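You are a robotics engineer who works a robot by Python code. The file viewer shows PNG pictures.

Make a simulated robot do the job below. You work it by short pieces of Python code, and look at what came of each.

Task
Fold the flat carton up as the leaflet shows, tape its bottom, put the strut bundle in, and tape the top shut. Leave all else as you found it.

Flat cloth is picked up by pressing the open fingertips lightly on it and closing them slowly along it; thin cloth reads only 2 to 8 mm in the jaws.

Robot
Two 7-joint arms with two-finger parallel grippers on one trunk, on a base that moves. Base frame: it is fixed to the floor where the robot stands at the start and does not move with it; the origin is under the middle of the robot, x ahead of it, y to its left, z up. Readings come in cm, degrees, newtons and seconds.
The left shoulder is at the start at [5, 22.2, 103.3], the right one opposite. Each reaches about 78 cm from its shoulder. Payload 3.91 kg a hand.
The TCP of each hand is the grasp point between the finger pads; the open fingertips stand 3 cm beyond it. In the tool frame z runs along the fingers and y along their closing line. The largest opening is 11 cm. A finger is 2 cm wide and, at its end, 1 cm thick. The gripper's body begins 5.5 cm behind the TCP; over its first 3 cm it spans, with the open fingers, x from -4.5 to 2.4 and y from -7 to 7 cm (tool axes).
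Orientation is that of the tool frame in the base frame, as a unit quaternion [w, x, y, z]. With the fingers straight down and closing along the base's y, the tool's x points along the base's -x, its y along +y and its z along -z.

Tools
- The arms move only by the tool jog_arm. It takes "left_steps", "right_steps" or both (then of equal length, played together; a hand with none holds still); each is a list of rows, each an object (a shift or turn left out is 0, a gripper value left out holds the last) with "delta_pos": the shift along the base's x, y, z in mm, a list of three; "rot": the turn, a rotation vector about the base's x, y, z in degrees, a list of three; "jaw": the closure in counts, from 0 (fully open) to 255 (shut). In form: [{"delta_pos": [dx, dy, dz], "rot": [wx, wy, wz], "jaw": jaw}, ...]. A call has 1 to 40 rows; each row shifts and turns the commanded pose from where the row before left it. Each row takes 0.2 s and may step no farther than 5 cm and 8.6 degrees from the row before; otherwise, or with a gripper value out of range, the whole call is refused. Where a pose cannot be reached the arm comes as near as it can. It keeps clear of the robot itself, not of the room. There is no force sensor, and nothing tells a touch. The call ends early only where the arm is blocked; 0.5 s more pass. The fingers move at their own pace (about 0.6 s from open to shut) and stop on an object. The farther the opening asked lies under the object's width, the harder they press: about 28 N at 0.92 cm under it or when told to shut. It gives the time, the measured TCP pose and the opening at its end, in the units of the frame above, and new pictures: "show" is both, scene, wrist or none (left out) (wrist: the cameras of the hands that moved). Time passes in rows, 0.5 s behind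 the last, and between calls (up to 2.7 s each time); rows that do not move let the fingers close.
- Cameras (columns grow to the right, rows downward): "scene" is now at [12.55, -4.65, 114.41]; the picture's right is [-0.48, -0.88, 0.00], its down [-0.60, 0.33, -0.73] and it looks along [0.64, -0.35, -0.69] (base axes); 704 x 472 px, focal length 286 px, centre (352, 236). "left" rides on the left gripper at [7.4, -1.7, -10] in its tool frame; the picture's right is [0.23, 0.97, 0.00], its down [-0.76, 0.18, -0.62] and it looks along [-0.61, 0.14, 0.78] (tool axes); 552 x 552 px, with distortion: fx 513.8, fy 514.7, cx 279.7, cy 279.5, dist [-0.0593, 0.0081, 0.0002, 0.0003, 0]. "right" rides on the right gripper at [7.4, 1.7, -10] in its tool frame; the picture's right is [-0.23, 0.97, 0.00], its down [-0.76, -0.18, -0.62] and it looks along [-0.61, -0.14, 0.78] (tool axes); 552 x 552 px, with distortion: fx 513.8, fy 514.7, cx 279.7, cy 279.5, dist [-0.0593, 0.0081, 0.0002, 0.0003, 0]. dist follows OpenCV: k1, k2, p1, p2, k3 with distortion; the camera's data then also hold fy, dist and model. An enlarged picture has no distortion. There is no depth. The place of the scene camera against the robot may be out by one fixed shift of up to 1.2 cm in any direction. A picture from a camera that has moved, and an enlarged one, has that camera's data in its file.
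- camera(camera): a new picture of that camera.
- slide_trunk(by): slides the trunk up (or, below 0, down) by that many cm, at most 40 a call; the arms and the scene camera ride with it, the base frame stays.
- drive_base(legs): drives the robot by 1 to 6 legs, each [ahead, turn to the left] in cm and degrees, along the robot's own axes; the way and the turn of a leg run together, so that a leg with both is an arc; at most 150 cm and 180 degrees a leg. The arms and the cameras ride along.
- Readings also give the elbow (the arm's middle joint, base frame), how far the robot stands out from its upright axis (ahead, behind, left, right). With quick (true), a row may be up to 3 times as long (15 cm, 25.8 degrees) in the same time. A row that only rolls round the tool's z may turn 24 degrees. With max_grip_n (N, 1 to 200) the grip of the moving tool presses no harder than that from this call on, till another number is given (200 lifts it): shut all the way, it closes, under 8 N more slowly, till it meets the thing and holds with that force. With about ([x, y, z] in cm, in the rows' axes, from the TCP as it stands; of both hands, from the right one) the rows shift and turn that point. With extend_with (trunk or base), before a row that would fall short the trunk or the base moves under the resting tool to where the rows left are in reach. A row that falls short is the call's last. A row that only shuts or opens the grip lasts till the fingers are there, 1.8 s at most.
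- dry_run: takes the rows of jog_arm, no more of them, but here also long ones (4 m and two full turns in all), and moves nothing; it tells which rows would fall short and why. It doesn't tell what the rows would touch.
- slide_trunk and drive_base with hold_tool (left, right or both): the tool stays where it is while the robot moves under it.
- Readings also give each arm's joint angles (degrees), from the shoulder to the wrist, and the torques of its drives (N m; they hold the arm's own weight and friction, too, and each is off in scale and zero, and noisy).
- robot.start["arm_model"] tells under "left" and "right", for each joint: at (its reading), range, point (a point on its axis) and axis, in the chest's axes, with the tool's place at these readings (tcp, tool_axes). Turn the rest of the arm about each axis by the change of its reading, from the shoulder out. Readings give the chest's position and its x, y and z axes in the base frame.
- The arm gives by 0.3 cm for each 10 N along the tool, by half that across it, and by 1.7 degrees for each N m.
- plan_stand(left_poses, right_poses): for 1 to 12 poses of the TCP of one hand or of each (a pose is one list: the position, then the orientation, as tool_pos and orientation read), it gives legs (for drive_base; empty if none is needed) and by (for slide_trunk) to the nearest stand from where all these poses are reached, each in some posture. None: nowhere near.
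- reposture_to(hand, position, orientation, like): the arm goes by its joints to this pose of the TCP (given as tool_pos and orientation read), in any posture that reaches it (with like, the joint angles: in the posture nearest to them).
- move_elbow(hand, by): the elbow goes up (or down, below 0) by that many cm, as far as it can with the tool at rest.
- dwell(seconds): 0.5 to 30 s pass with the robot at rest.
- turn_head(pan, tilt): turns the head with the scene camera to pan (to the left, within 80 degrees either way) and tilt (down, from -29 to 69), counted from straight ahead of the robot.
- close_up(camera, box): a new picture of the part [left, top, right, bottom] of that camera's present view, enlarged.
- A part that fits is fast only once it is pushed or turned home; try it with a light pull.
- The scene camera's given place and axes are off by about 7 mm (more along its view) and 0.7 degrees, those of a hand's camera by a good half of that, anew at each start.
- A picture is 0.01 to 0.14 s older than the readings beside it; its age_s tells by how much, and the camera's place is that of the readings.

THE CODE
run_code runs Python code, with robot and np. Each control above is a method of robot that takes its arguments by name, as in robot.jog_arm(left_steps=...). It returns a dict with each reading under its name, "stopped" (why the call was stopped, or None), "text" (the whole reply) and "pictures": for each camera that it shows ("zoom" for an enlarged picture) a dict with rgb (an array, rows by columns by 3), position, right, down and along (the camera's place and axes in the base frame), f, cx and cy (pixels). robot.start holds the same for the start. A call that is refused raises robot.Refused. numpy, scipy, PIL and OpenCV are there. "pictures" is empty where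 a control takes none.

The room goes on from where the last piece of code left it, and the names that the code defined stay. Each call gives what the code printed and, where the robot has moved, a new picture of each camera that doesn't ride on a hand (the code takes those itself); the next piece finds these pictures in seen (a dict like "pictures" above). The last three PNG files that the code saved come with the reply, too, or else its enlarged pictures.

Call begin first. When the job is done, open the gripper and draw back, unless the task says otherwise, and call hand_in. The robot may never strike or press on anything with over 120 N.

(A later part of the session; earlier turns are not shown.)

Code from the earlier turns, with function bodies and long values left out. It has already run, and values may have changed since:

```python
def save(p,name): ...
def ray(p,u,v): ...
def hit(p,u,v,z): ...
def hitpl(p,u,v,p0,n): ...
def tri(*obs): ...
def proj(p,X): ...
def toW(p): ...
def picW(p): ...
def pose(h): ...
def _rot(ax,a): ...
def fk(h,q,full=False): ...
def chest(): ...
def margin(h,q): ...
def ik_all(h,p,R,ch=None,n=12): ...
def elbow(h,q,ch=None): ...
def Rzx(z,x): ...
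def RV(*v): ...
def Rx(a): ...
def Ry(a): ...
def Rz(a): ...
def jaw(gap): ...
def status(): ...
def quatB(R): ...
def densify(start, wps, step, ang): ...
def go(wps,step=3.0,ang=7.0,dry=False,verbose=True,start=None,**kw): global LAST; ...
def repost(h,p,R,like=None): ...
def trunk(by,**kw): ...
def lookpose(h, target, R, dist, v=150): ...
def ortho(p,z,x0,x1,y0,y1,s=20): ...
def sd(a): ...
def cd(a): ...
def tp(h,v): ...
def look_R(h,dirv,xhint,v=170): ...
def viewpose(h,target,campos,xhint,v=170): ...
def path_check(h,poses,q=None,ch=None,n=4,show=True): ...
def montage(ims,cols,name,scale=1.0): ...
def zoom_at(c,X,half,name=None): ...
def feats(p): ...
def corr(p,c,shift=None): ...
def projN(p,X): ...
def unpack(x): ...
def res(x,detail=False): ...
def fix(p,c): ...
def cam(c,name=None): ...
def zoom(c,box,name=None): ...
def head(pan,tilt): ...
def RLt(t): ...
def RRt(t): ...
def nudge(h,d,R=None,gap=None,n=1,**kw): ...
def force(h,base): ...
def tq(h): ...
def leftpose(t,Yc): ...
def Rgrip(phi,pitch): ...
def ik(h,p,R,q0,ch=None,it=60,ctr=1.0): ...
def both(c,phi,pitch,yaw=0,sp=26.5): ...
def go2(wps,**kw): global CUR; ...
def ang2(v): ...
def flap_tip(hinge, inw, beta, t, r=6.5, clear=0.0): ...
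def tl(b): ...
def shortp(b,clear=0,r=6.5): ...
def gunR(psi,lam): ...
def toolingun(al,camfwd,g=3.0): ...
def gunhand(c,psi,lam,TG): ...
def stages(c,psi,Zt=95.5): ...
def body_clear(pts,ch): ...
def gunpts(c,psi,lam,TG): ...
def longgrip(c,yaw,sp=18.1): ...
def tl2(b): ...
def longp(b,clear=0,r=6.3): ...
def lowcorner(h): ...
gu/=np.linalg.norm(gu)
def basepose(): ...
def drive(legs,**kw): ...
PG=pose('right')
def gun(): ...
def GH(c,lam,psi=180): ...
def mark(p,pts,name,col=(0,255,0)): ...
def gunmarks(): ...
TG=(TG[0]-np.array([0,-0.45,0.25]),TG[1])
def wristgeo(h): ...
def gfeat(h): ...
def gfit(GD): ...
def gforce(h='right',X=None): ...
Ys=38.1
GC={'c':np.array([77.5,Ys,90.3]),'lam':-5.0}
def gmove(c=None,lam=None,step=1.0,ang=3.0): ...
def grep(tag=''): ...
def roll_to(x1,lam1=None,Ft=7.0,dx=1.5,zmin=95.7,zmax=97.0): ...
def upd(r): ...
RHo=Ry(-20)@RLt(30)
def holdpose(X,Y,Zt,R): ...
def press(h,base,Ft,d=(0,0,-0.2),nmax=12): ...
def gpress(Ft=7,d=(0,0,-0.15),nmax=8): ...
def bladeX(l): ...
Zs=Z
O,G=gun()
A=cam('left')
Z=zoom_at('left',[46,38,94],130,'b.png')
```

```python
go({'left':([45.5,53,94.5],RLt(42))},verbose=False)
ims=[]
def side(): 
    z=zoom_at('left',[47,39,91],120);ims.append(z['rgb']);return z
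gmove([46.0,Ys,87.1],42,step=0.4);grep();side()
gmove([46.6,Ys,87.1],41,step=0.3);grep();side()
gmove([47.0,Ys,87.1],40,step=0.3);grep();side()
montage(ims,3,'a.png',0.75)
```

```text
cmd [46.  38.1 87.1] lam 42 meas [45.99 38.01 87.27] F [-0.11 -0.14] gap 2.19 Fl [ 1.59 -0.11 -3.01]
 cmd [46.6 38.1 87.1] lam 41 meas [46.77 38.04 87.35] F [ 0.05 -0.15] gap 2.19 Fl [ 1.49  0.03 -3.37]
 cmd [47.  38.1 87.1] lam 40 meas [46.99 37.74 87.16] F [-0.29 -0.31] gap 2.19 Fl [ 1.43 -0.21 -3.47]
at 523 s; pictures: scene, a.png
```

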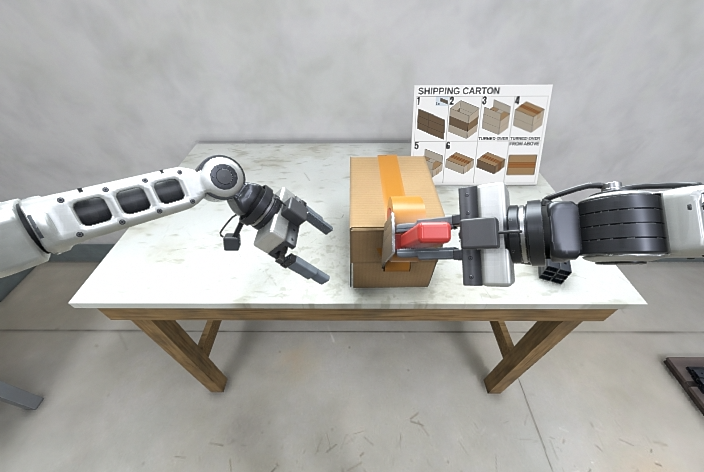

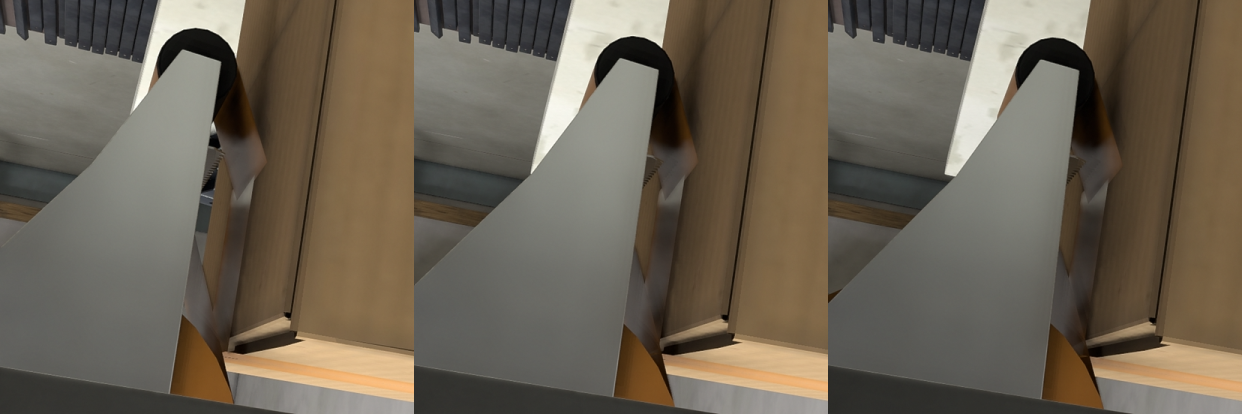

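```python
O,G=gun()
Z1=zoom_at('left',O+G@np.array([-0.7,1.5,-2.5]),55);Z2=zoom_at('left',[48,39,95],70)
montage([Z1['rgb'],Z2['rgb']],2,'a.png');print(Z1['position'],O)
Z3=zoom_at('scene',[50,38,92],70,'b.png')
```

```text
[43.83 65.45 97.18] [46.99 37.74 87.16]
at 523 s; pictures: a.png, b.png
```

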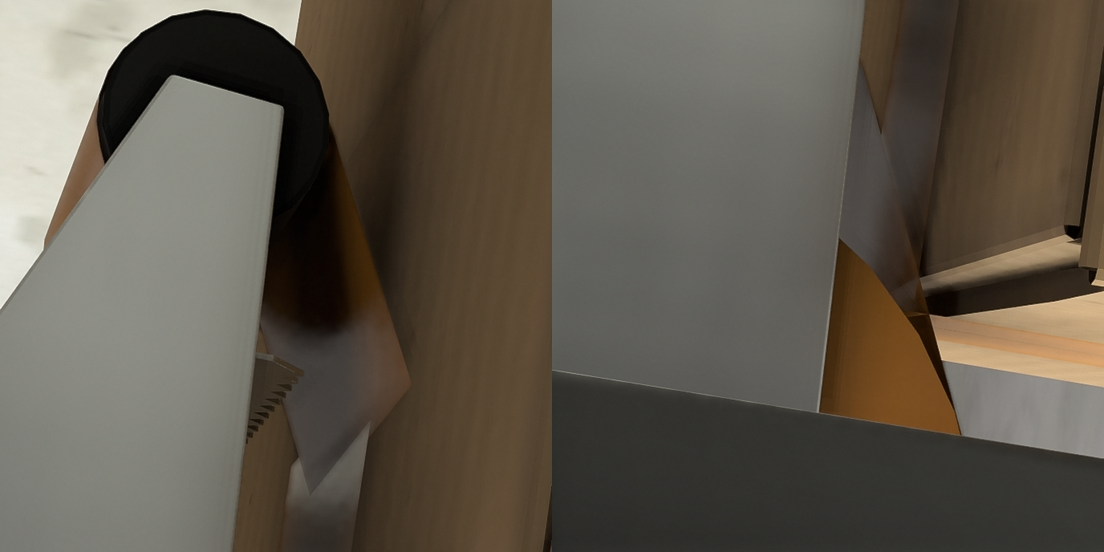

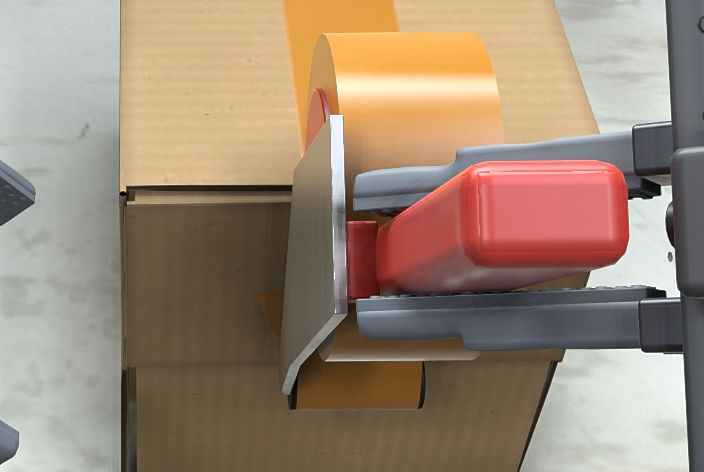

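```python
def ing(p,u,v,w):
    x=hitpl(p,u,v,O+G[:,2]*w,G[:,2]);return x,G.T@(x-O)
pts=[ing(Z1,*uv,-2.6)[1][:2] for uv in[(207,10),(329,115),(98,115),(140,32),(295,45),(315,170)]]
def circ(pts):
    pts=np.array(pts);A=np.c_[2*pts,np.ones(len(pts))];x=np.linalg.lstsq(A,(pts**2).sum(1),rcond=None)[0];return x[:2],np.sqrt(x[2]+x[:2]@x[:2])
print('roller',circ(pts))
print('blade',ing(Z1,305,372,-2.5))
print('roll',[ing(Z2,*uv,-2.4)[1][:2] for uv in[(288,238),(365,330),(409,435)]],[np.linalg.norm(ing(Z2,*uv,-2.4)[1][:2]-[-10.5,6.1]) for uv in[(288,238),(365,330),(409,435)]])
print('box corner',tri((Z2,521,233),(Z3,128,203)), 'near wall',hit(Z3,290,203,94.7),hit(Z3,290,185,95.2))
print('anchor',hitpl(Z1,411,385,[49.1,0,0],[1,0,0]),hitpl(Z1,311,495,[49.1,0,0],[1,0,0]),tri((Z1,411,385),(Z3,254,293)))
```

```text
roller (array([-0.11, -0.18]), np.float64(1.2019156056072673))
blade (array([48.13, 40.26, 89.59]), array([-1.14,  2.44, -2.5 ]))
roll [array([-5.18,  5.38]), array([-5.21,  6.9 ]), array([-5.66,  8.25])] [np.float64(5.367727059349715), np.float64(5.354533709822479), np.float64(5.298478704415867)]
box corner (array([49.05, 46.75, 94.85]), [0.04, 0.04]) near wall [49.21 40.7  94.7 ] [49.66 40.7  95.2 ]
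anchor [49.1  40.99 89.72] [49.1  36.33 89.88] (array([48.94, 41.81, 89.99]), [0.02, 0.02])
at 523 s; pictures: none, as the robot has not moved
```

```python
TG=(TG[0]-np.array([-0.11,-0.18,0]),TG[1]);GC['c']=GC['c']+G@np.array([-0.11,-0.18,0])
gmove([46.3,Ys,88.3],44,step=0.4);gmove([46.8,Ys,89.8],44,step=0.4);grep()
RHo2=Rz(20)@RLt(32)
hp=holdpose(52.5,45.3,95.2,RHo2)
go([{'left':([46,54,103],RLt(35),0)},{'left':(hp[0]+[0,1,3],RHo2)}],verbose=False);go({'left':(hp[0]+[0,0,0.8],RHo2)});bl=tq('left')
press('left',bl,11);grep()
A=cam('left','a.png')
```

```text
cmd [46.8 38.1 89.8] lam 44 meas [46.75 38.15 90.14] F [ 0.65 -0.9 ] gap 2.16 Fl [ 1.56  0.2  -2.9 ]
left p [51.18 45.7  99.16] err [-0.13  0.04  0.09] aerr 0.5 gap 0.0 q [ 80  22 -89  78  90 -55 -16]
left [51.22 45.69 98.26] [-0.44 -1.5  11.93]
 cmd [46.8 38.1 89.8] lam 44 meas [46.76 38.03 90.21] F [-0.01 -0.43] gap 2.16 Fl [-0.44 -1.5  11.93]
at 531 s; pictures: scene, a.png
```

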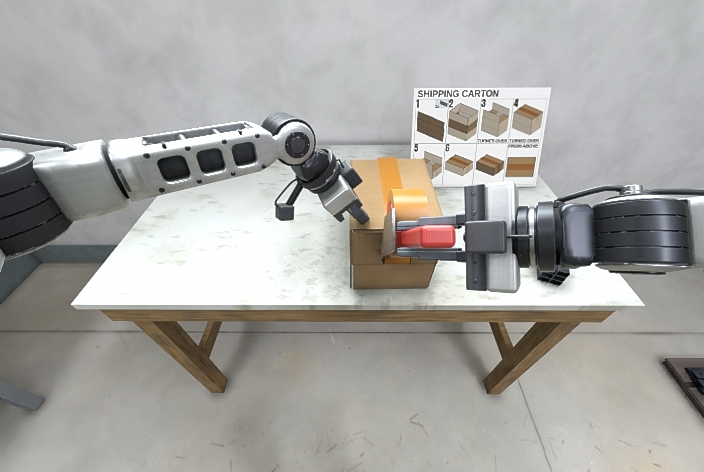

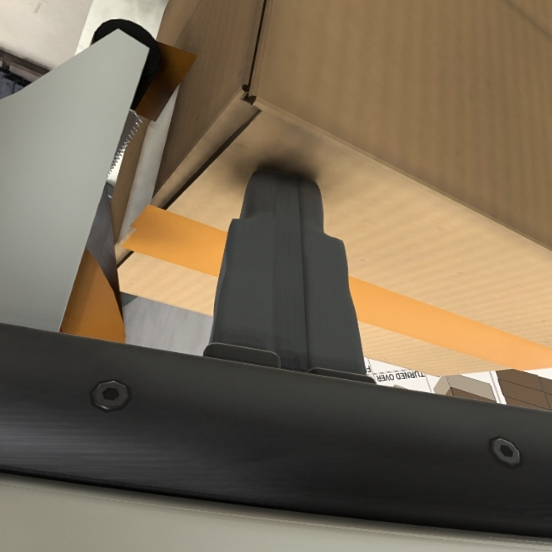

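```python
ims=[]
def side(): 
    z=zoom('left',[60,0,260,200]);ims.append(z['rgb']);return z
gmove([46.8,Ys,89.3],36,step=0.4);grep()
for i in range(8):
    gmove(GC['c']+[0.25,0,0]);F=grep()
    if i in(2,4,7): side()
    if np.linalg.norm(F)>10: side();break
montage(ims,3,'a.png',0.75)
```

```text
cmd [46.8 38.1 89.3] lam 36 meas [46.88 37.74 89.52] F [ 0.43 -0.71] gap 2.16 Fl [ 0.16 -2.16 11.23]
 cmd [47.05 38.1  89.3 ] lam 36 meas [47.04 37.68 89.62] F [ 0.3  -0.75] gap 2.16 Fl [ 0.22 -2.38 11.01]
 cmd [47.3 38.1 89.3] lam 36 meas [47.58 37.77 89.58] F [ 0.18 -0.49] gap 2.16 Fl [-0.23 -2.33 11.22]
 cmd [47.55 38.1  89.3 ] lam 36 meas [47.29 37.75 89.49] F [-1.16  0.87] gap 2.16 Fl [ 0.42 -1.84 11.37]
 cmd [47.8 38.1 89.3] lam 36 meas [47.25 38.09 89.51] F [-2.94  3.17] gap 2.16 Fl [ 1.47 -2.21 10.28]
 cmd [48.05 38.1  89.3 ] lam 36 meas [47.29 38.01 89.5 ] F [-4.77  4.57] gap 2.16 Fl [ 2.06 -1.78 10.64]
 cmd [48.3 38.1 89.3] lam 36 meas [47.4  37.89 89.52] F [-6.    6.45] gap 2.19 Fl [ 4.42 -3.3   8.52]
 cmd [48.55 38.1  89.3 ] lam 36 meas [47.65 38.16 89.65] F [-6.38  7.85] gap 2.2 Fl [ 5.47 -2.21  9.92]
at 538 s; pictures: scene, a.png
```

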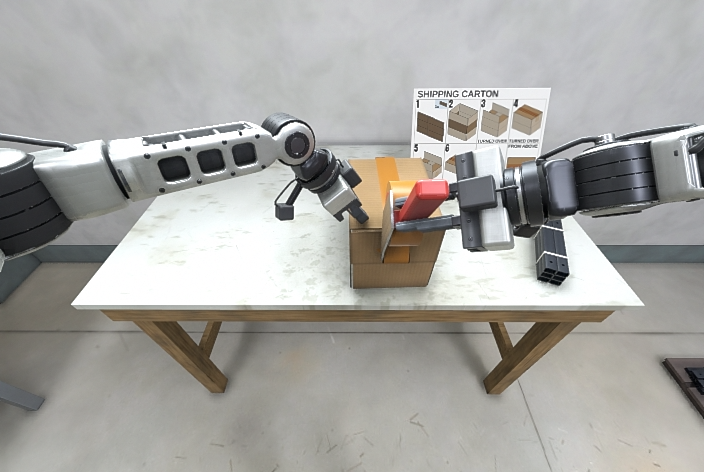

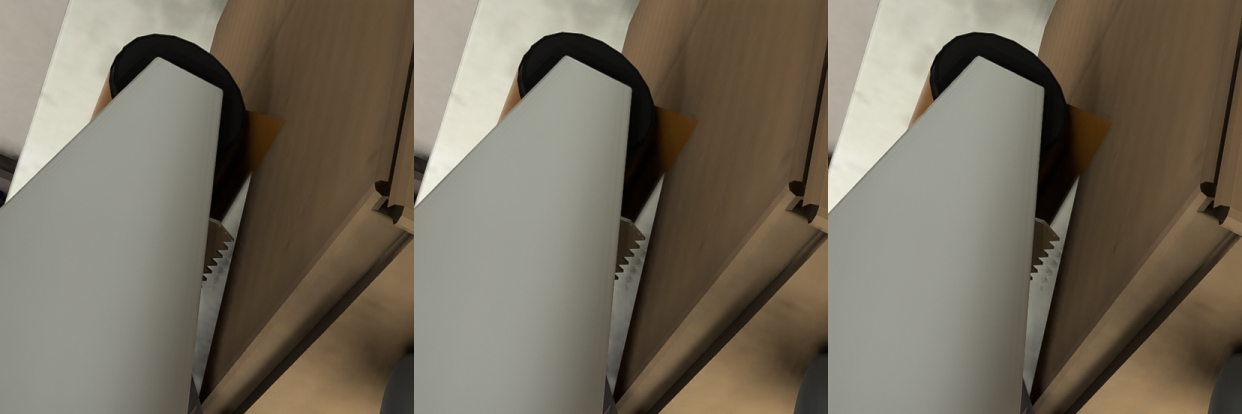

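```python
O,G=gun();A=cam('left','a.png')
Z1=zoom('left',[70,70,190,190]);Z2=zoom('left',[60,170,200,310])
montage([Z1['rgb'],Z2['rgb']],2,'b.png')
```

```text
at 538 s; pictures: a.png, b.png
```

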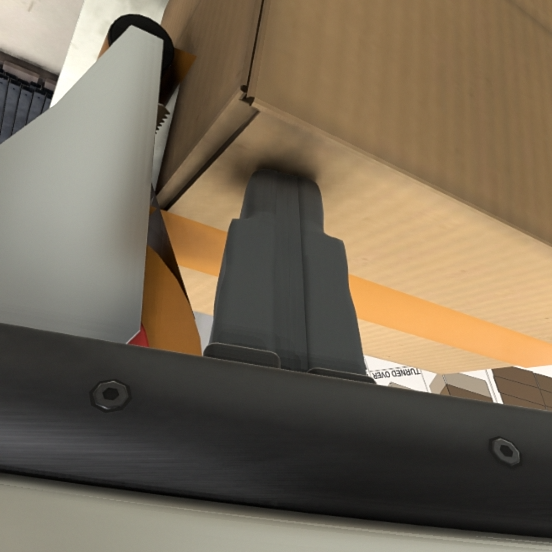

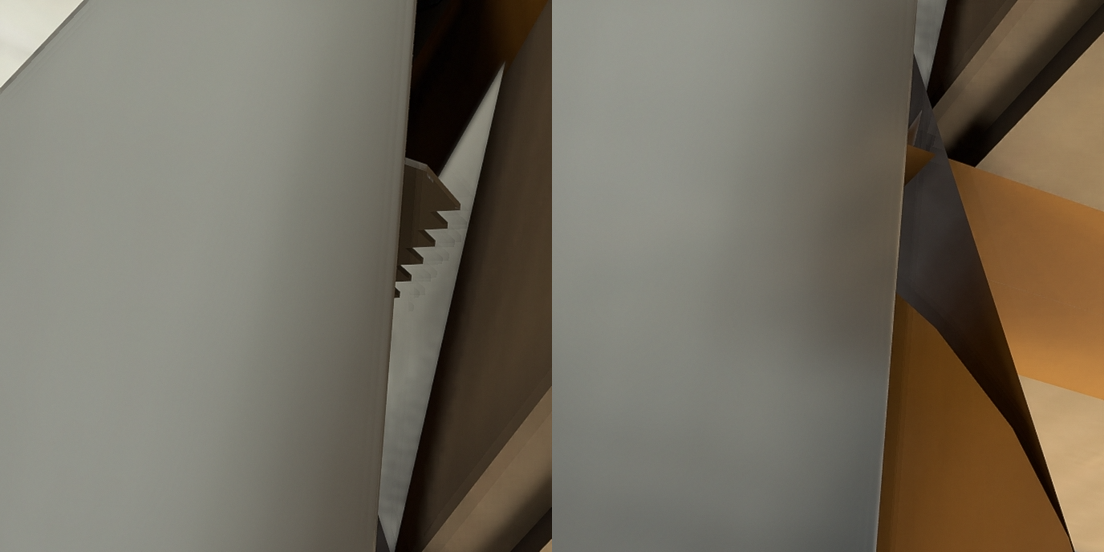

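```python
print([tp('left',[-4.5,y,z]) for y in(-7,7) for z in(-5.5,-10)])
press('left',bl,16,nmax=4)
def bladeoff(l): return np.array([-1.03*sd(l)+2.62*cd(l),0,1.03*cd(l)+2.62*sd(l)])
ims=[]
for lam in (32,28,24,20):
    F=gforce();d=bladeoff(GC['lam'])-bladeoff(lam)
    gmove(GC['c']+d,lam,ang=2);F=grep();side()
    if np.linalg.norm(F)>20: break
montage(ims,4,'a.png',0.55)
```

```text
[array([ 45.04,  42.63, 105.46]), array([ 44.15,  44.89, 109.25]), array([ 58.16,  47.51, 105.6 ]), array([ 57.27,  49.77, 109.38])]
left [51.35 45.83 98.45] [ 6.65 -4.27 16.63]
 cmd [48.39 38.1  89.41] lam 32 meas [47.44 37.91 89.78] F [-6.19  7.92] gap 2.21 Fl [ 8.72 -6.28 15.07]
 cmd [48.23 38.1  89.53] lam 28 meas [47.14 38.25 90.04] F [-7.39 12.28] gap 2.27 Fl [ 9.03 -6.72 14.46]
 cmd [48.09 38.1  89.67] lam 24 meas [47.   38.33 90.24] F [-7.25 14.64] gap 2.3 Fl [ 8.33 -5.72 15.95]
 cmd [47.95 38.1  89.81] lam 20 meas [46.92 38.28 90.59] F [-7.12 14.64] gap 2.32 Fl [ 8.6  -7.12 15.71]
at 543 s; pictures: scene, a.png
```

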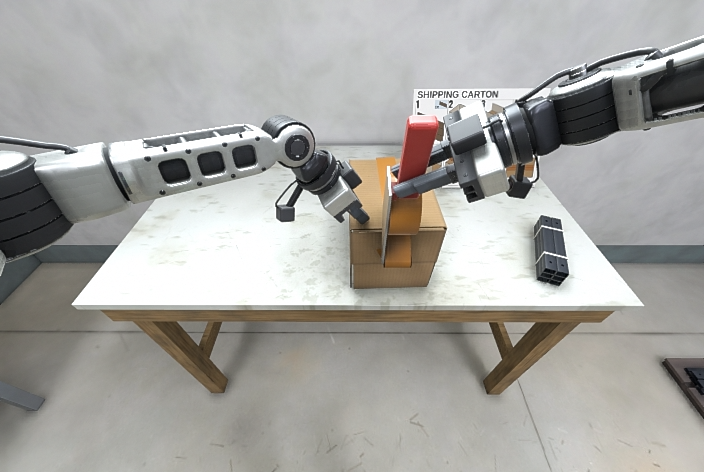

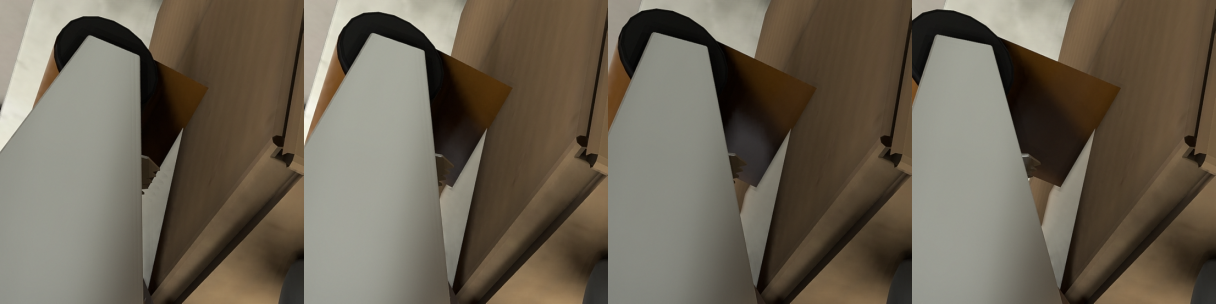

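```python
Z2=zoom('left',[40,130,220,310],'b.png')
gmove([47.0,Ys,89.9],26,ang=2);grep()
gmove([46.0,Ys,90.5],36,ang=2);grep()
O,G=gun();A=cam('left');mark(A,gunmarks()+[O+G@np.array([1.2*cd(a),1.2*sd(a),-2.6]) for a in range(0,360,45)],'a.png')
Z1=zoom('left',[20,0,220,200],'c.png')
```

```text
cmd [47.  38.1 89.9] lam 26 meas [46.97 37.92 90.13] F [ 0.22 -1.32] gap 2.2 Fl [ 7.32 -7.84 16.54]
 cmd [46.  38.1 90.5] lam 36 meas [45.99 37.81 90.65] F [-0.1   0.57] gap 2.2 Fl [ 7.06 -7.55 16.6 ]
at 546 s; pictures: scene, b.png, a.png, c.png
```

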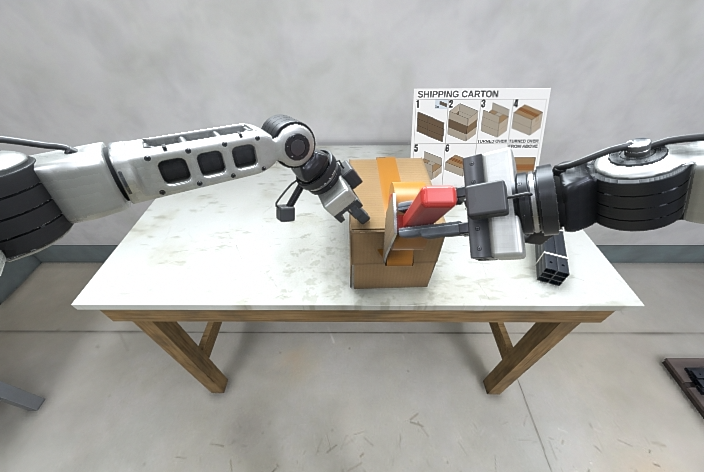

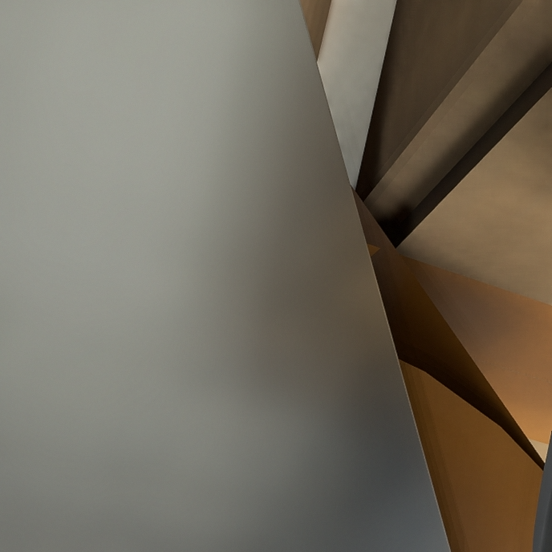

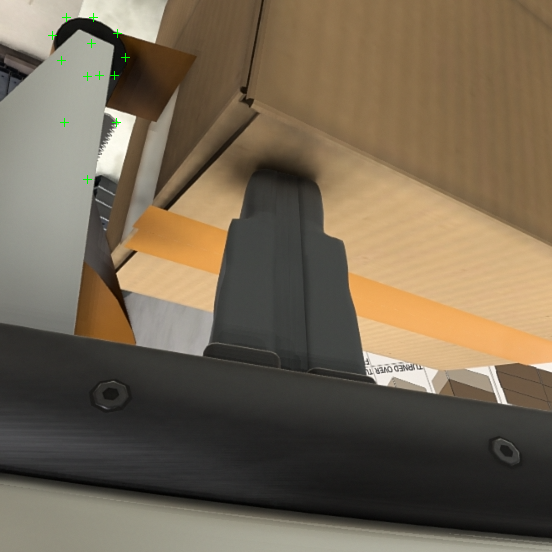

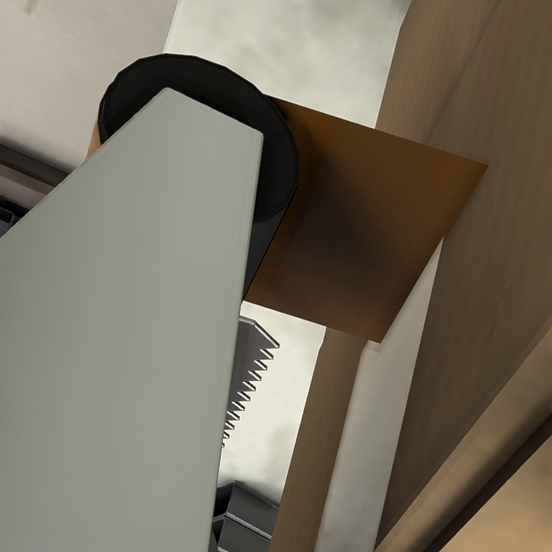

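```python
ims=[]
def side(): 
    z=zoom('left',[60,20,280,240]);ims.append(z['rgb']);return z
gmove([46.8,Ys,91.3],40,step=0.4);grep()
for i in range(9):
    gmove(GC['c']+[0.25,0,0]);F=grep()
    if i in(2,4,6,8): side()
    if np.linalg.norm(F)>10: side();break
montage(ims[-3:],3,'a.png',0.75)
```

```text
cmd [46.8 38.1 91.3] lam 40 meas [46.88 37.98 91.48] F [ 0.91 -1.5 ] gap 2.2 Fl [ 7.26 -8.22 15.56]
 cmd [47.05 38.1  91.3 ] lam 40 meas [47.12 37.93 91.56] F [ 1.13 -1.73] gap 2.2 Fl [ 6.87 -7.54 16.81]
 cmd [47.3 38.1 91.3] lam 40 meas [47.44 37.9  91.44] F [ 0.72 -1.49] gap 2.2 Fl [ 7.32 -8.07 15.78]
 cmd [47.55 38.1  91.3 ] lam 40 meas [47.61 38.   91.52] F [ 0.61 -1.31] gap 2.2 Fl [ 6.87 -7.26 17.06]
 cmd [47.8 38.1 91.3] lam 40 meas [47.79 37.98 91.45] F [ 0.67 -1.92] gap 2.2 Fl [ 7.12 -8.42 16.14]
 cmd [48.05 38.1  91.3 ] lam 40 meas [47.99 38.01 91.45] F [-0.49 -0.39] gap 2.2 Fl [ 7.02 -7.35 16.53]
 cmd [48.3 38.1 91.3] lam 40 meas [47.83 38.14 91.39] F [-3.92  2.99] gap 2.2 Fl [ 8.09 -8.09 15.8 ]
 cmd [48.55 38.1  91.3 ] lam 40 meas [47.87 38.06 91.33] F [-4.93  2.74] gap 2.2 Fl [ 7.9  -7.74 16.66]
 cmd [48.8 38.1 91.3] lam 40 meas [48.08 38.11 91.26] F [-7.28  6.71] gap 2.2 Fl [ 8.5  -8.06 15.85]
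 cmd [49.05 38.1  91.3 ] lam 40 meas [48.06 38.11 91.19] F [-7.41  6.63] gap 2.22 Fl [ 8.72 -8.23 16.  ]
at 552 s; pictures: scene, a.png
```

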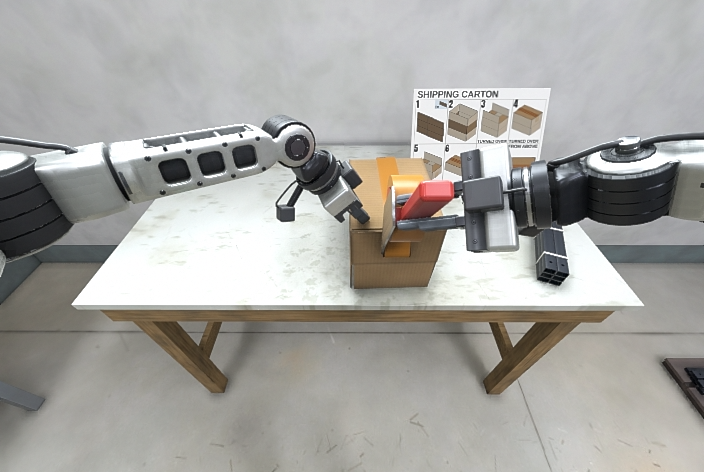

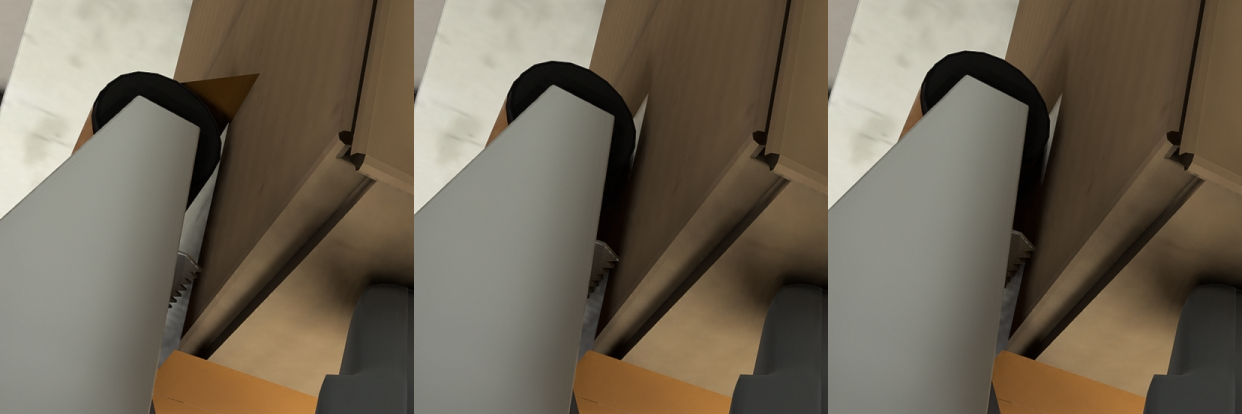

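```python
ims=[]
gmove([47.6,Ys,91.3]);grep();side()
gmove([45.5,Ys,91.3]);grep();side()
montage(ims,2,'a.png')
```

```text
cmd [47.6 38.1 91.3] lam 40 meas [47.65 37.7  91.28] F [ 1.02 -2.19] gap 2.21 Fl [ 6.63 -7.47 17.05]
 cmd [45.5 38.1 91.3] lam 40 meas [45.58 37.69 91.44] F [ 0.93 -1.55] gap 2.21 Fl [ 7.26 -7.96 16.41]
at 554 s; pictures: scene, a.png
```

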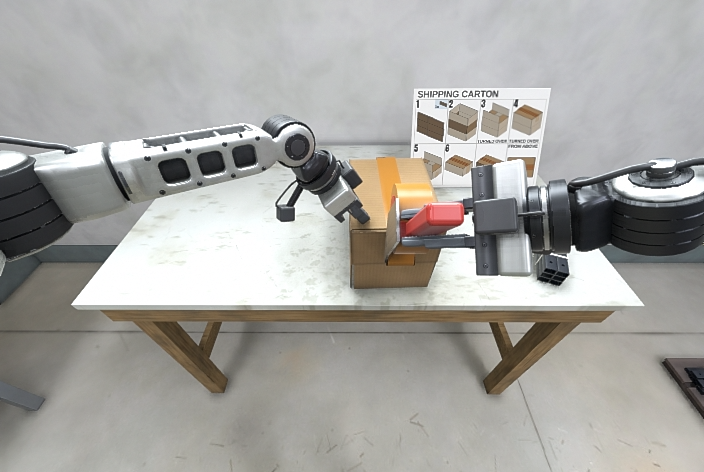

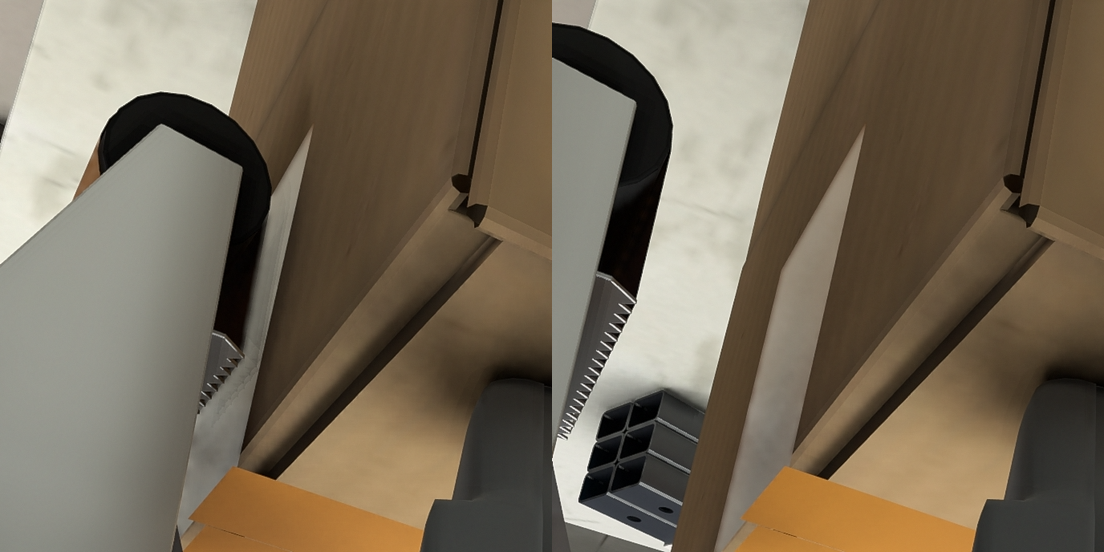

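```python
nudge('left',[0,0,2],n=4)
go({'left':([50,58,106],RLt(32))},verbose=False)
def GHG(c,G): return (np.array(c,float)+G@TG[0],G@TG[1])
Gt=Rz(5)
Wp=[{'right':GH([44,36,94],42)},{'right':GH([46,18,98],50)},{'right':GH([58,14,100],80)},{'right':GHG([64,12,96],Gt)}]
r=go(Wp,dry=True)
if 'every row' in r['text']: go(Wp,ang=5)
drive([[15,-basepose()[2]]])
Z=zoom_at('scene',[58,38,90],110,'a.png')
```

```text
every row is in reach
right p [42.93 13.84 96.23] err [-0.34  0.16  0.2 ] aerr 0.4 gap 2.18 q [ 104   75 -126  118 -126   45   54]
base [12.5 47.   0. ] None
at 567 s; pictures: scene, a.png
```

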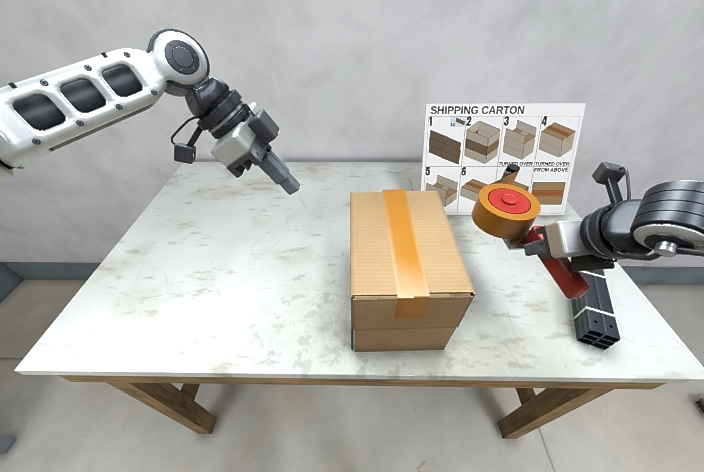

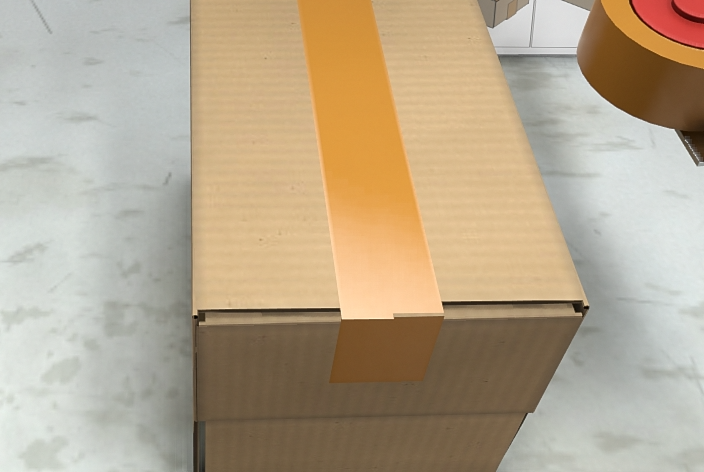

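```python
dth=5-ang2(gu)
Rt=Rz(dth)@PG[1];pt=np.array([64.5,11.5,PG[0][2]])
go({'right':(pt+[0,0,6],Rt)});go({'right':(pt+[0,0,1.2],Rt)},step=1.5);go({'right':(pt+[0,0,0.8],Rt)})
br=tq('right')
for i in range(7):
    nudge('right',[0,0,-0.2]);F=force('right',br);print(pose('right')[0],F,gforce())
    if F[2]>4.5 or pose('right')[0][2]<79.25: break
B=cam('right','a.png')
```

```text
right p [64.42 11.43 85.38] err [-0.08 -0.07  0.1 ] aerr 0.3 gap 2.18 q [  87   60 -125   92 -129   26   57]
right p [64.66 11.68 80.35] err [ 0.16  0.18 -0.13] aerr 0.4 gap 2.18 q [  76   56 -121   84 -136   23   63]
right p [64.34 11.6  79.96] err [-0.16  0.1  -0.12] aerr 0.3 gap 2.18 q [  75   56 -120   84 -138   22   64]
[64.37 11.53 79.98] [-2.34 -0.05  2.93] [-2.    0.18 -0.01]
[64.3  11.63 79.82] [-0.87 -0.    1.57] [-0.68 -0.03 -0.  ]
[64.42 11.55 79.62] [-0.64  0.23  1.03] [-1.76  0.3  -0.01]
[64.55 11.5  79.4 ] [ 2.14  0.19 -1.69] [-0.29 -0.05 -0.  ]
[64.49 11.44 79.32] [-0.71  1.18  4.22] [3.1  0.07 0.02]
[64.46 11.42 79.29] [3.31 2.19 6.39] [12.19 -0.29  0.21]
at 573 s; pictures: scene, a.png
```

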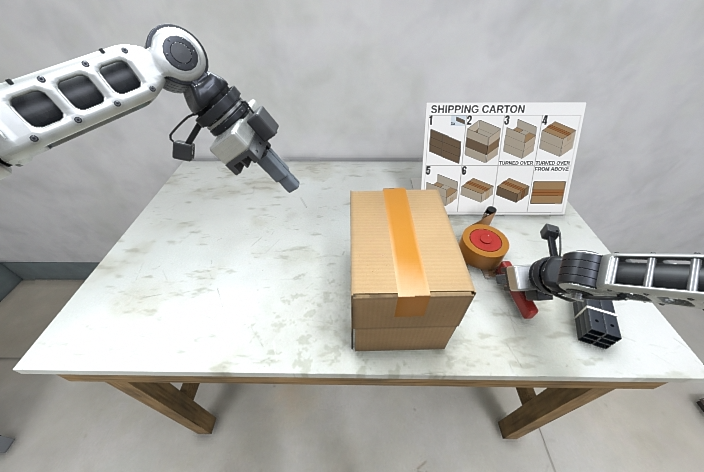

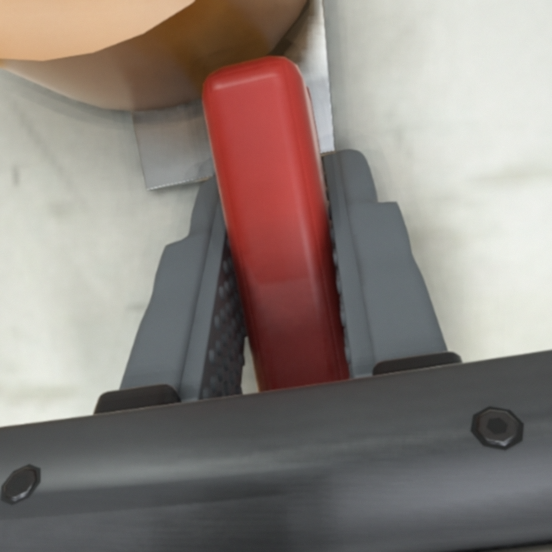

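```python
nudge('right',[0,0,0.15]);PT=pose('right');BT=B
for g in(3,4.2): nudge('right',[0,0,0],gap=g,n=2)
go({'right':(PT[0]-PT[1][:,2]*8,None)},step=1.5,verbose=False);go({'right':([58,8,98],None)},verbose=False)
Z=zoom_at('scene',[60,38,90],110,'a.png')
def sq(c,roll,tilt,half):
    # fingertips on both long walls; roll 0 = cameras down, 180 = cameras up
    out={}
    for h,s in(('left',1),('right',-1)):
        R=Ry(roll)@Rzx([0,-s,0],[0,0,-1]);R=Rx(s*tilt)@R
        tip=np.array(c,float)+[0,s*(half+abs(sd(tilt))),0]
        out[h]=(tip-3*R[:,2],R)
    return out
print(sq([62,38,87.3],0,20,9.15))
for sgn in(1,-1):
  for h in('left','right'):
    seq=[sq([62,38,87.3],0,20,9.15),sq([62,38,96],0,0,9.15),sq([62,38,96],60*sgn,0,9.15),sq([62,38,96],120*sgn,0,9.15),sq([62,38,96],180*sgn,0,9.15),sq([62,38,84],180*sgn,20,9.15)]
    for q in ik_all(h,*seq[0][h],n=10)[:3]:
        w,m,qe=path_check(h,[s_[h] for s_ in seq],q=q,show=False);print(sgn,h,np.round(q),'->',np.round(qe),round(w,1),round(m))
status()
```

```text
{'left': (array([62.  , 50.31, 88.33]), array([[ 0.  ,  1.  ,  0.  ],
       [ 0.34,  0.  , -0.94],
       [-0.94,  0.  , -0.34]])), 'right': (array([62.  , 25.69, 88.33]), array([[ 0.  , -1.  ,  0.  ],
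       [-0.34,  0.  ,  0.94],
       [-0.94,  0.  , -0.34]]))}
1 left [ 64.  30. -98.  64. -14.  47.  69.] -> [  85.   12. -146.   64.   63.   56.  172.] 22.1 0
1 left [ 36.  21. -41.  64. 108. -66. -87.] -> [ 37.  19. -46.  57. 113. -64.  85.] 0.0 42
1 right [ 58.  44. -88.  53. -20.  72.  64.] -> [  83.   31. -146.   54.   46.   72.  172.] 25.3 0
1 right [ 37.  36. -36.  53. -61.  84.  79.] -> [  83.   31. -146.   54.   46.   72.  172.] 25.3 0
1 right [  37.   35.  -35.   53.  118.  -84. -101.] -> [ 39.  33. -40.  43. 121. -84.  71.] 0.0 23
-1 left [ 51.  29. -75.  64. -40.  52.  82.] -> [  48.   25.  -71.   57.  -42.   55. -103.] 0.0 48
-1 left [  65.   30. -102.   64.  -10.   46.   67.] -> [  48.   25.  -72.   57.  -41.   55. -103.] 0.0 48
-1 left [ 34.  18. -36.  64. -77.  69.  94.] -> [  47.   25.  -71.   57.  -42.   55. -103.] 0.0 45
-1 right [ 57.  44. -85.  53. -22.  72.  65.] -> [  52.   39.  -78.   43.  -27.   76. -118.] 0.0 32
-1 right [  39.   37.  -42.   53.  124.  -82. -103.] -> [  32.   22.   -5.   46.   90.  -96. -172.] 37.8 0
-1 right [ 37.  35. -35.  53. -61.  84.  79.] -> [  52.   39.  -78.   43.  -27.   76. -118.] 0.0 32
left p [ 65.18  58.29 105.93] z [ 0.   -0.53 -0.85] x [-0.01  0.85 -0.53] gap 0.0 q [ 83  37 -77  80 107 -76 -50] tq [10.58 -0.14  4.68  1.19  0.34  0.47  0.1 ]
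right p [58.08  7.98 97.96] z [ 0.55  0.05 -0.83] x [0.83 0.07 0.55] gap 4.2 q [  98   85 -114  113 -114   46   33] tq [ 5.76 -1.49  5.89  0.19 -0.32 -0.58  0.1 ]
t 578.4 chest [ 12.69  46.89 121.31] stopped None
at 578 s; pictures: scene, a.png
```

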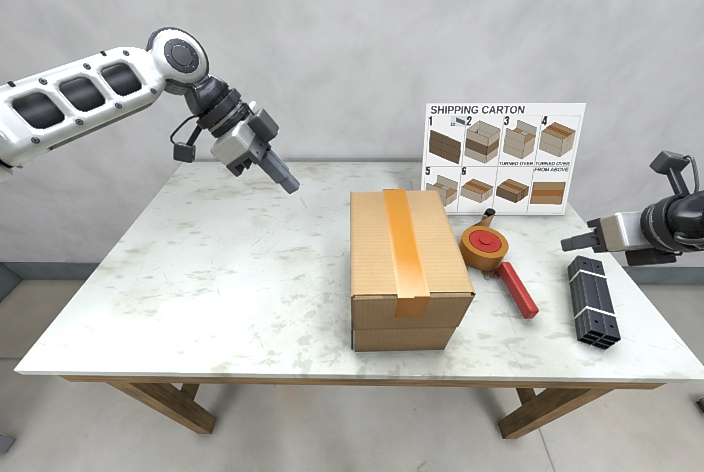

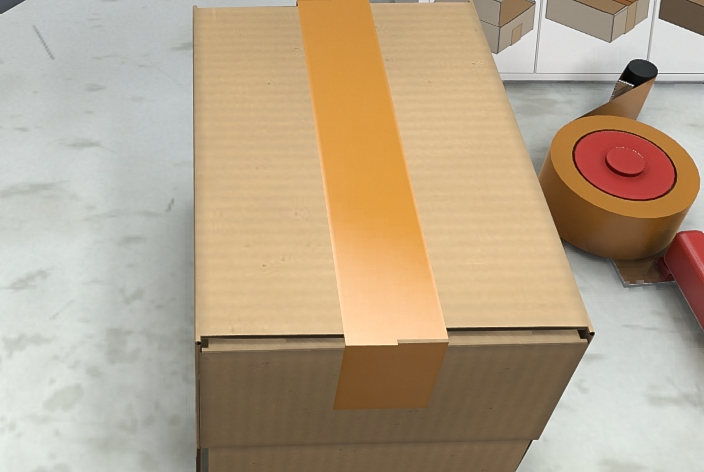

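```python
pts=[hit(Z,*uv,95.1) for uv in [(196,337),(592,331),(474,2),(194,7)]];print(pts)
cb=np.mean(pts,0);yawb=(ang2(pts[3]-pts[0])+ang2(pts[2]-pts[1]))/2;print(cb,yawb,np.linalg.norm(pts[0]-pts[1]))
drive([[5,0]])
c0=np.array([cb[0],cb[1],87.2])
s_hi=sq(c0+[0,0,14],0,30,9.15+6)
repost('left',*s_hi['left'],like=[60,40,-75,75,-45,52,82])
Wp=[{'right':(s_hi['right'][0]+[0,-6,2],Rz(-45)@RRt(45),8),'left':(None,None,8)},s_hi,sq(c0+[0,0,3],0,25,9.15+3),sq(c0,0,22,9.15+1.0)]
path_check('right',[pose('right')]+[w['right'][:2] for w in Wp])
r=go(Wp,dry=True)
```

```text
[array([49.82, 47.07, 95.1 ]), array([50.18, 28.53, 95.1 ]), array([76.02, 28.73, 95.1 ]), array([75.51, 47.41, 95.1 ])]
[62.88 37.93 95.1 ] 0.6046937442651013 18.544667577090856
base [17.7 47.2  0.4] None
left [ 62.86  56.2  102.69] [ 80  52 -94  98 -39  44 105] None
[63.1   8.04 97.98] [ 0.55  0.05 -0.83] [  83.   85.  -98.  113. -115.   46.   33.] err 0.0 elb [ 27.18  -4.57 120.84]
[ 62.88  13.69 104.7 ] [ 0.5   0.5  -0.71] [ 75.  87. -81. 109. -69.  44. 146.] err 0.0 elb [ 26.08  -4.73 121.09]
[ 62.88  19.69 102.7 ] [ 0.    0.87 -0.5 ] [ 68.  68. -78.  82. -36.  73.  89.] err 0.0 elb [ 34.92  -1.91 117.23]
[62.88 22.64 91.47] [ 0.    0.91 -0.42] [ 55.  58. -80.  71. -30.  67.  72.] err 0.0 elb [ 37.21   0.8  111.89]
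[62.88 24.63 88.32] [ 0.    0.93 -0.37] [ 51.  53. -79.  66. -28.  67.  67.] err 0.0 elb [ 38.08   2.48 109.51]
every row is in reach
at 585 s; pictures: scene
```

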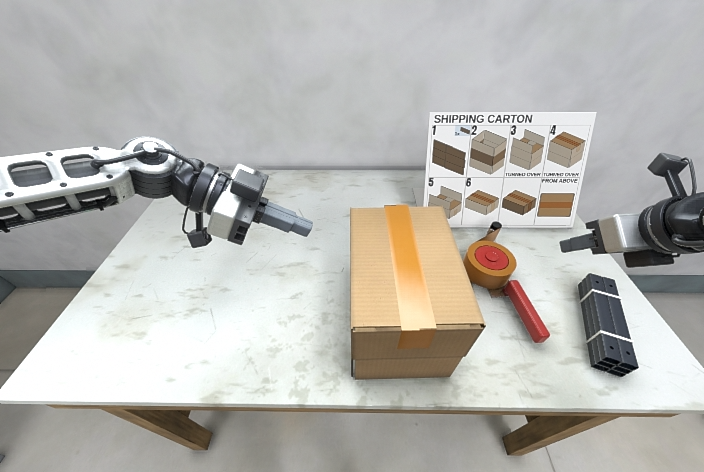

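```python
Wp[-1]=sq(c0,0,25,9.15+1.0)
go(Wp,ang=5,step=2);go(Wp[-1]);CUR=Wp[-1]
bl,br=tq('left'),tq('right');half=10.15
for i in range(12):
    half-=0.2;go2(sq(c0,0,25,half),verbose=False);Fl,Fr=force('left',bl),force('right',br);print(round(half,2),Fl,Fr,pose('left')[0][1],pose('right')[0][1])
    if (Fl[1]-Fr[1])/2>7.5: break
montage([cam('left')['rgb'],cam('right')['rgb']],2,'a.png')
```

```text
left p [62.72 51.01 88.58] err [-0.16 -0.22  0.11] aerr 0.1 gap 7.95 q [ 58  38 -90  79 -35  40  83]
right p [62.99 24.63 88.37] err [ 0.11 -0.01 -0.1 ] aerr 0.3 gap 7.98 q [ 62  54 -97  68 -19  62  63]
left p [63.05 51.36 88.45] err [ 0.16  0.13 -0.02] aerr 0.2 gap 7.95 q [ 58  38 -90  79 -34  40  83]
right p [62.87 24.64 88.58] err [-0.01 -0.    0.11] aerr 0.2 gap 7.98 q [ 62  54 -97  68 -19  63  63]
9.95 [-0.53  0.1   0.36] [-0.11 -0.85  0.5 ] 51.0793160756845 24.821405332437696
9.75 [-0.95  1.67  1.31] [-0.12 -0.56  0.43] 50.91694278494077 25.164013066380175
9.55 [-0.51  0.77  0.81] [ 0.1  -0.19  0.43] 50.781931105663105 25.50143873177119
9.35 [-0.21  1.2   0.46] [-0.16 -0.61 -0.17] 50.54783711762415 25.594578826692256
9.15 [0.59 3.12 0.88] [-0.77 -3.11  0.24] 50.629058273930404 25.515983215596133
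8.95 [-0.01  5.51  0.78] [-1.62 -5.58  0.57] 50.50347803179498 25.454488611666285
8.75 [-0.19  6.2   1.31] [-1.52 -9.08  1.53] 50.50347803179498 25.473282464082004
at 600 s; pictures: scene, a.png
```

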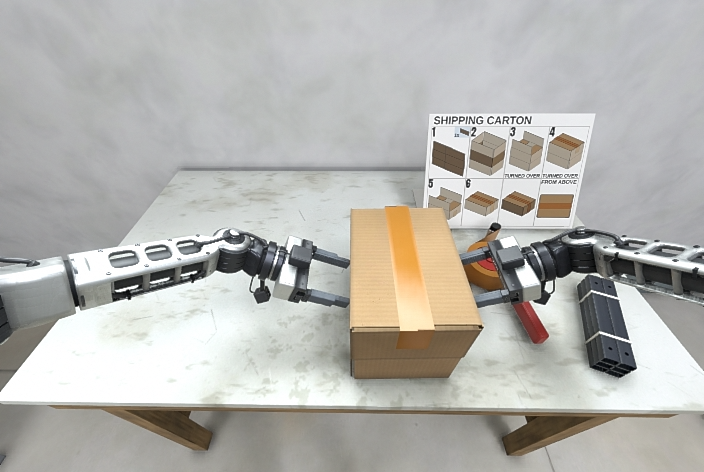

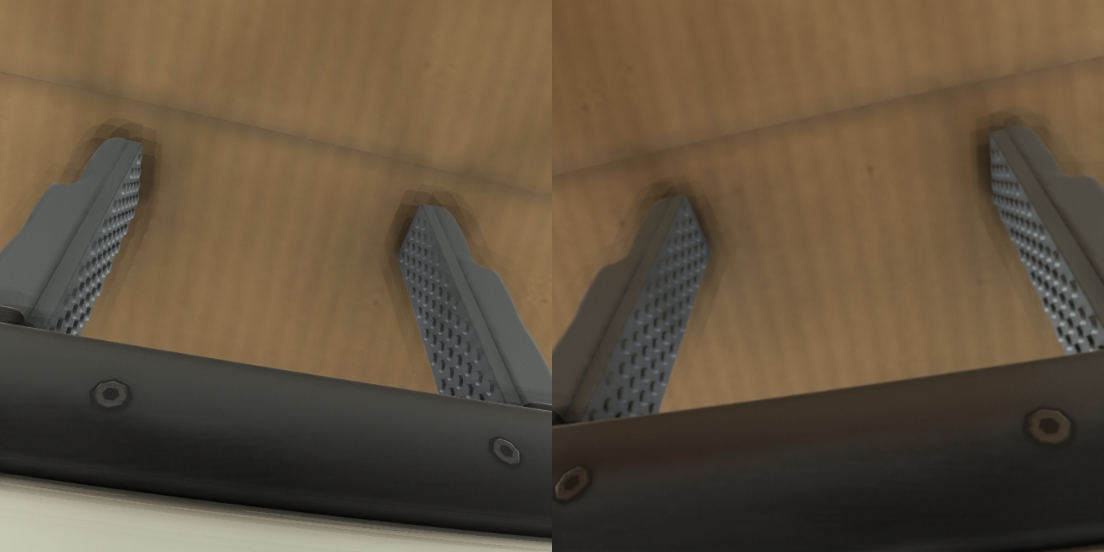

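```python
half=8.55;go2(sq(c0,0,25,half),verbose=False)
go2(sq(c0+[0,0,5],0,25,half),step=1,verbose=False)
c1=np.array([c0[0],c0[1]+2,96.5])
go2([sq(c0+[0,0,5]+(c1-c0-[0,0,5])*k/5,0,25-5*k,half) for k in range(1,6)],step=1,ang=3)
print(pose('left')[0]-pose('right')[0],tq('left'),tq('right'))
Wr=[sq(c1,-a,0,half) for a in range(15,181,15)]
r=go2(Wr,dry=True)
montage([cam('left')['rgb'],cam('right')['rgb']],2,'a.png')
```

```text
left p [63.11 52.37 96.32] err [ 0.23  0.89 -0.18] aerr 0.5 gap 7.96 q [ 47  39 -72  78 -17  54  69]
right p [62.83 27.65 96.46] err [-0.05 -0.74 -0.04] aerr 0.2 gap 8.04 q [ 57  53 -89  70   0  73  58]
[ 0.28 24.73 -0.14] [ 9.14 -5.05  3.76  4.8   0.88  0.75  0.01] [10.22 -2.42  5.52  4.38  1.26 -0.14  0.08]
every row is in reach
at 604 s; pictures: scene, a.png
```

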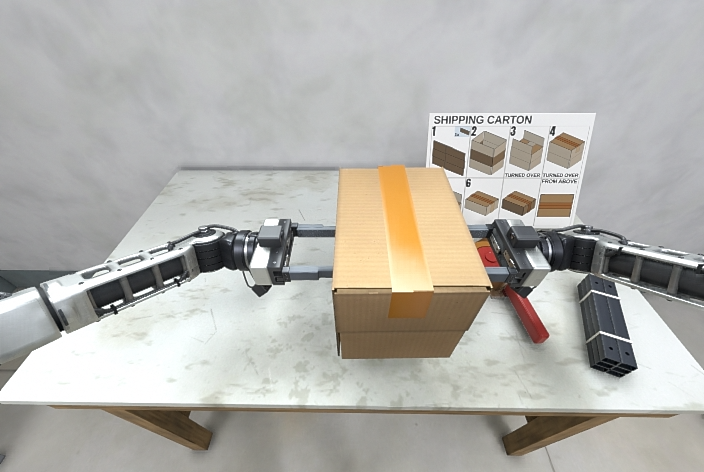

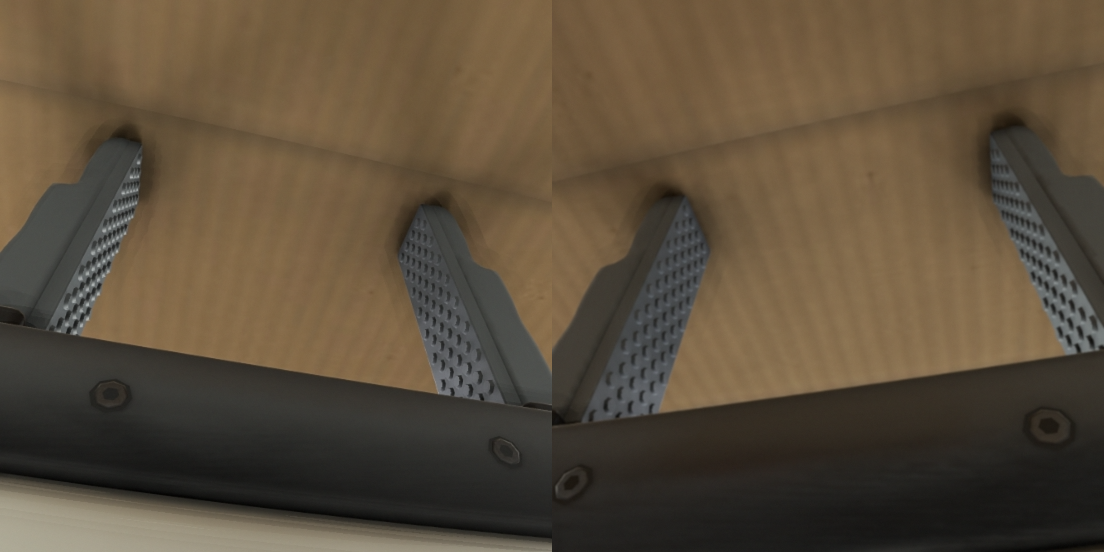

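```python
go2(Wr[:6],ang=4);cam('scene','a.png')
if abs((pose('left')[0]-pose('right')[0])[1]-24.7)<0.5: go2(Wr[6:],ang=4)
montage([cam('left')['rgb'],cam('right')['rgb']],2,'b.png')
```

```text
left p [63.18 52.36 96.52] err [0.3  0.87 0.02] aerr 0.8 gap 7.99 q [ 36  34 -52  78 -36  59 -10]
right p [62.86 27.63 96.38] err [-0.02 -0.76 -0.12] aerr 0.8 gap 8.04 q [ 46  52 -70  70 -13  73 -24]
left p [63.04 52.38 96.39] err [ 0.16  0.89 -0.11] aerr 0.7 gap 8.01 q [ 28  28 -36  78 -52  66 -92]
right p [63.02 27.58 96.38] err [ 0.14 -0.81 -0.12] aerr 1.3 gap 8.04 q [  36   49  -51   71  -26   75 -106]
at 615 s; pictures: scene, a.png, b.png
```

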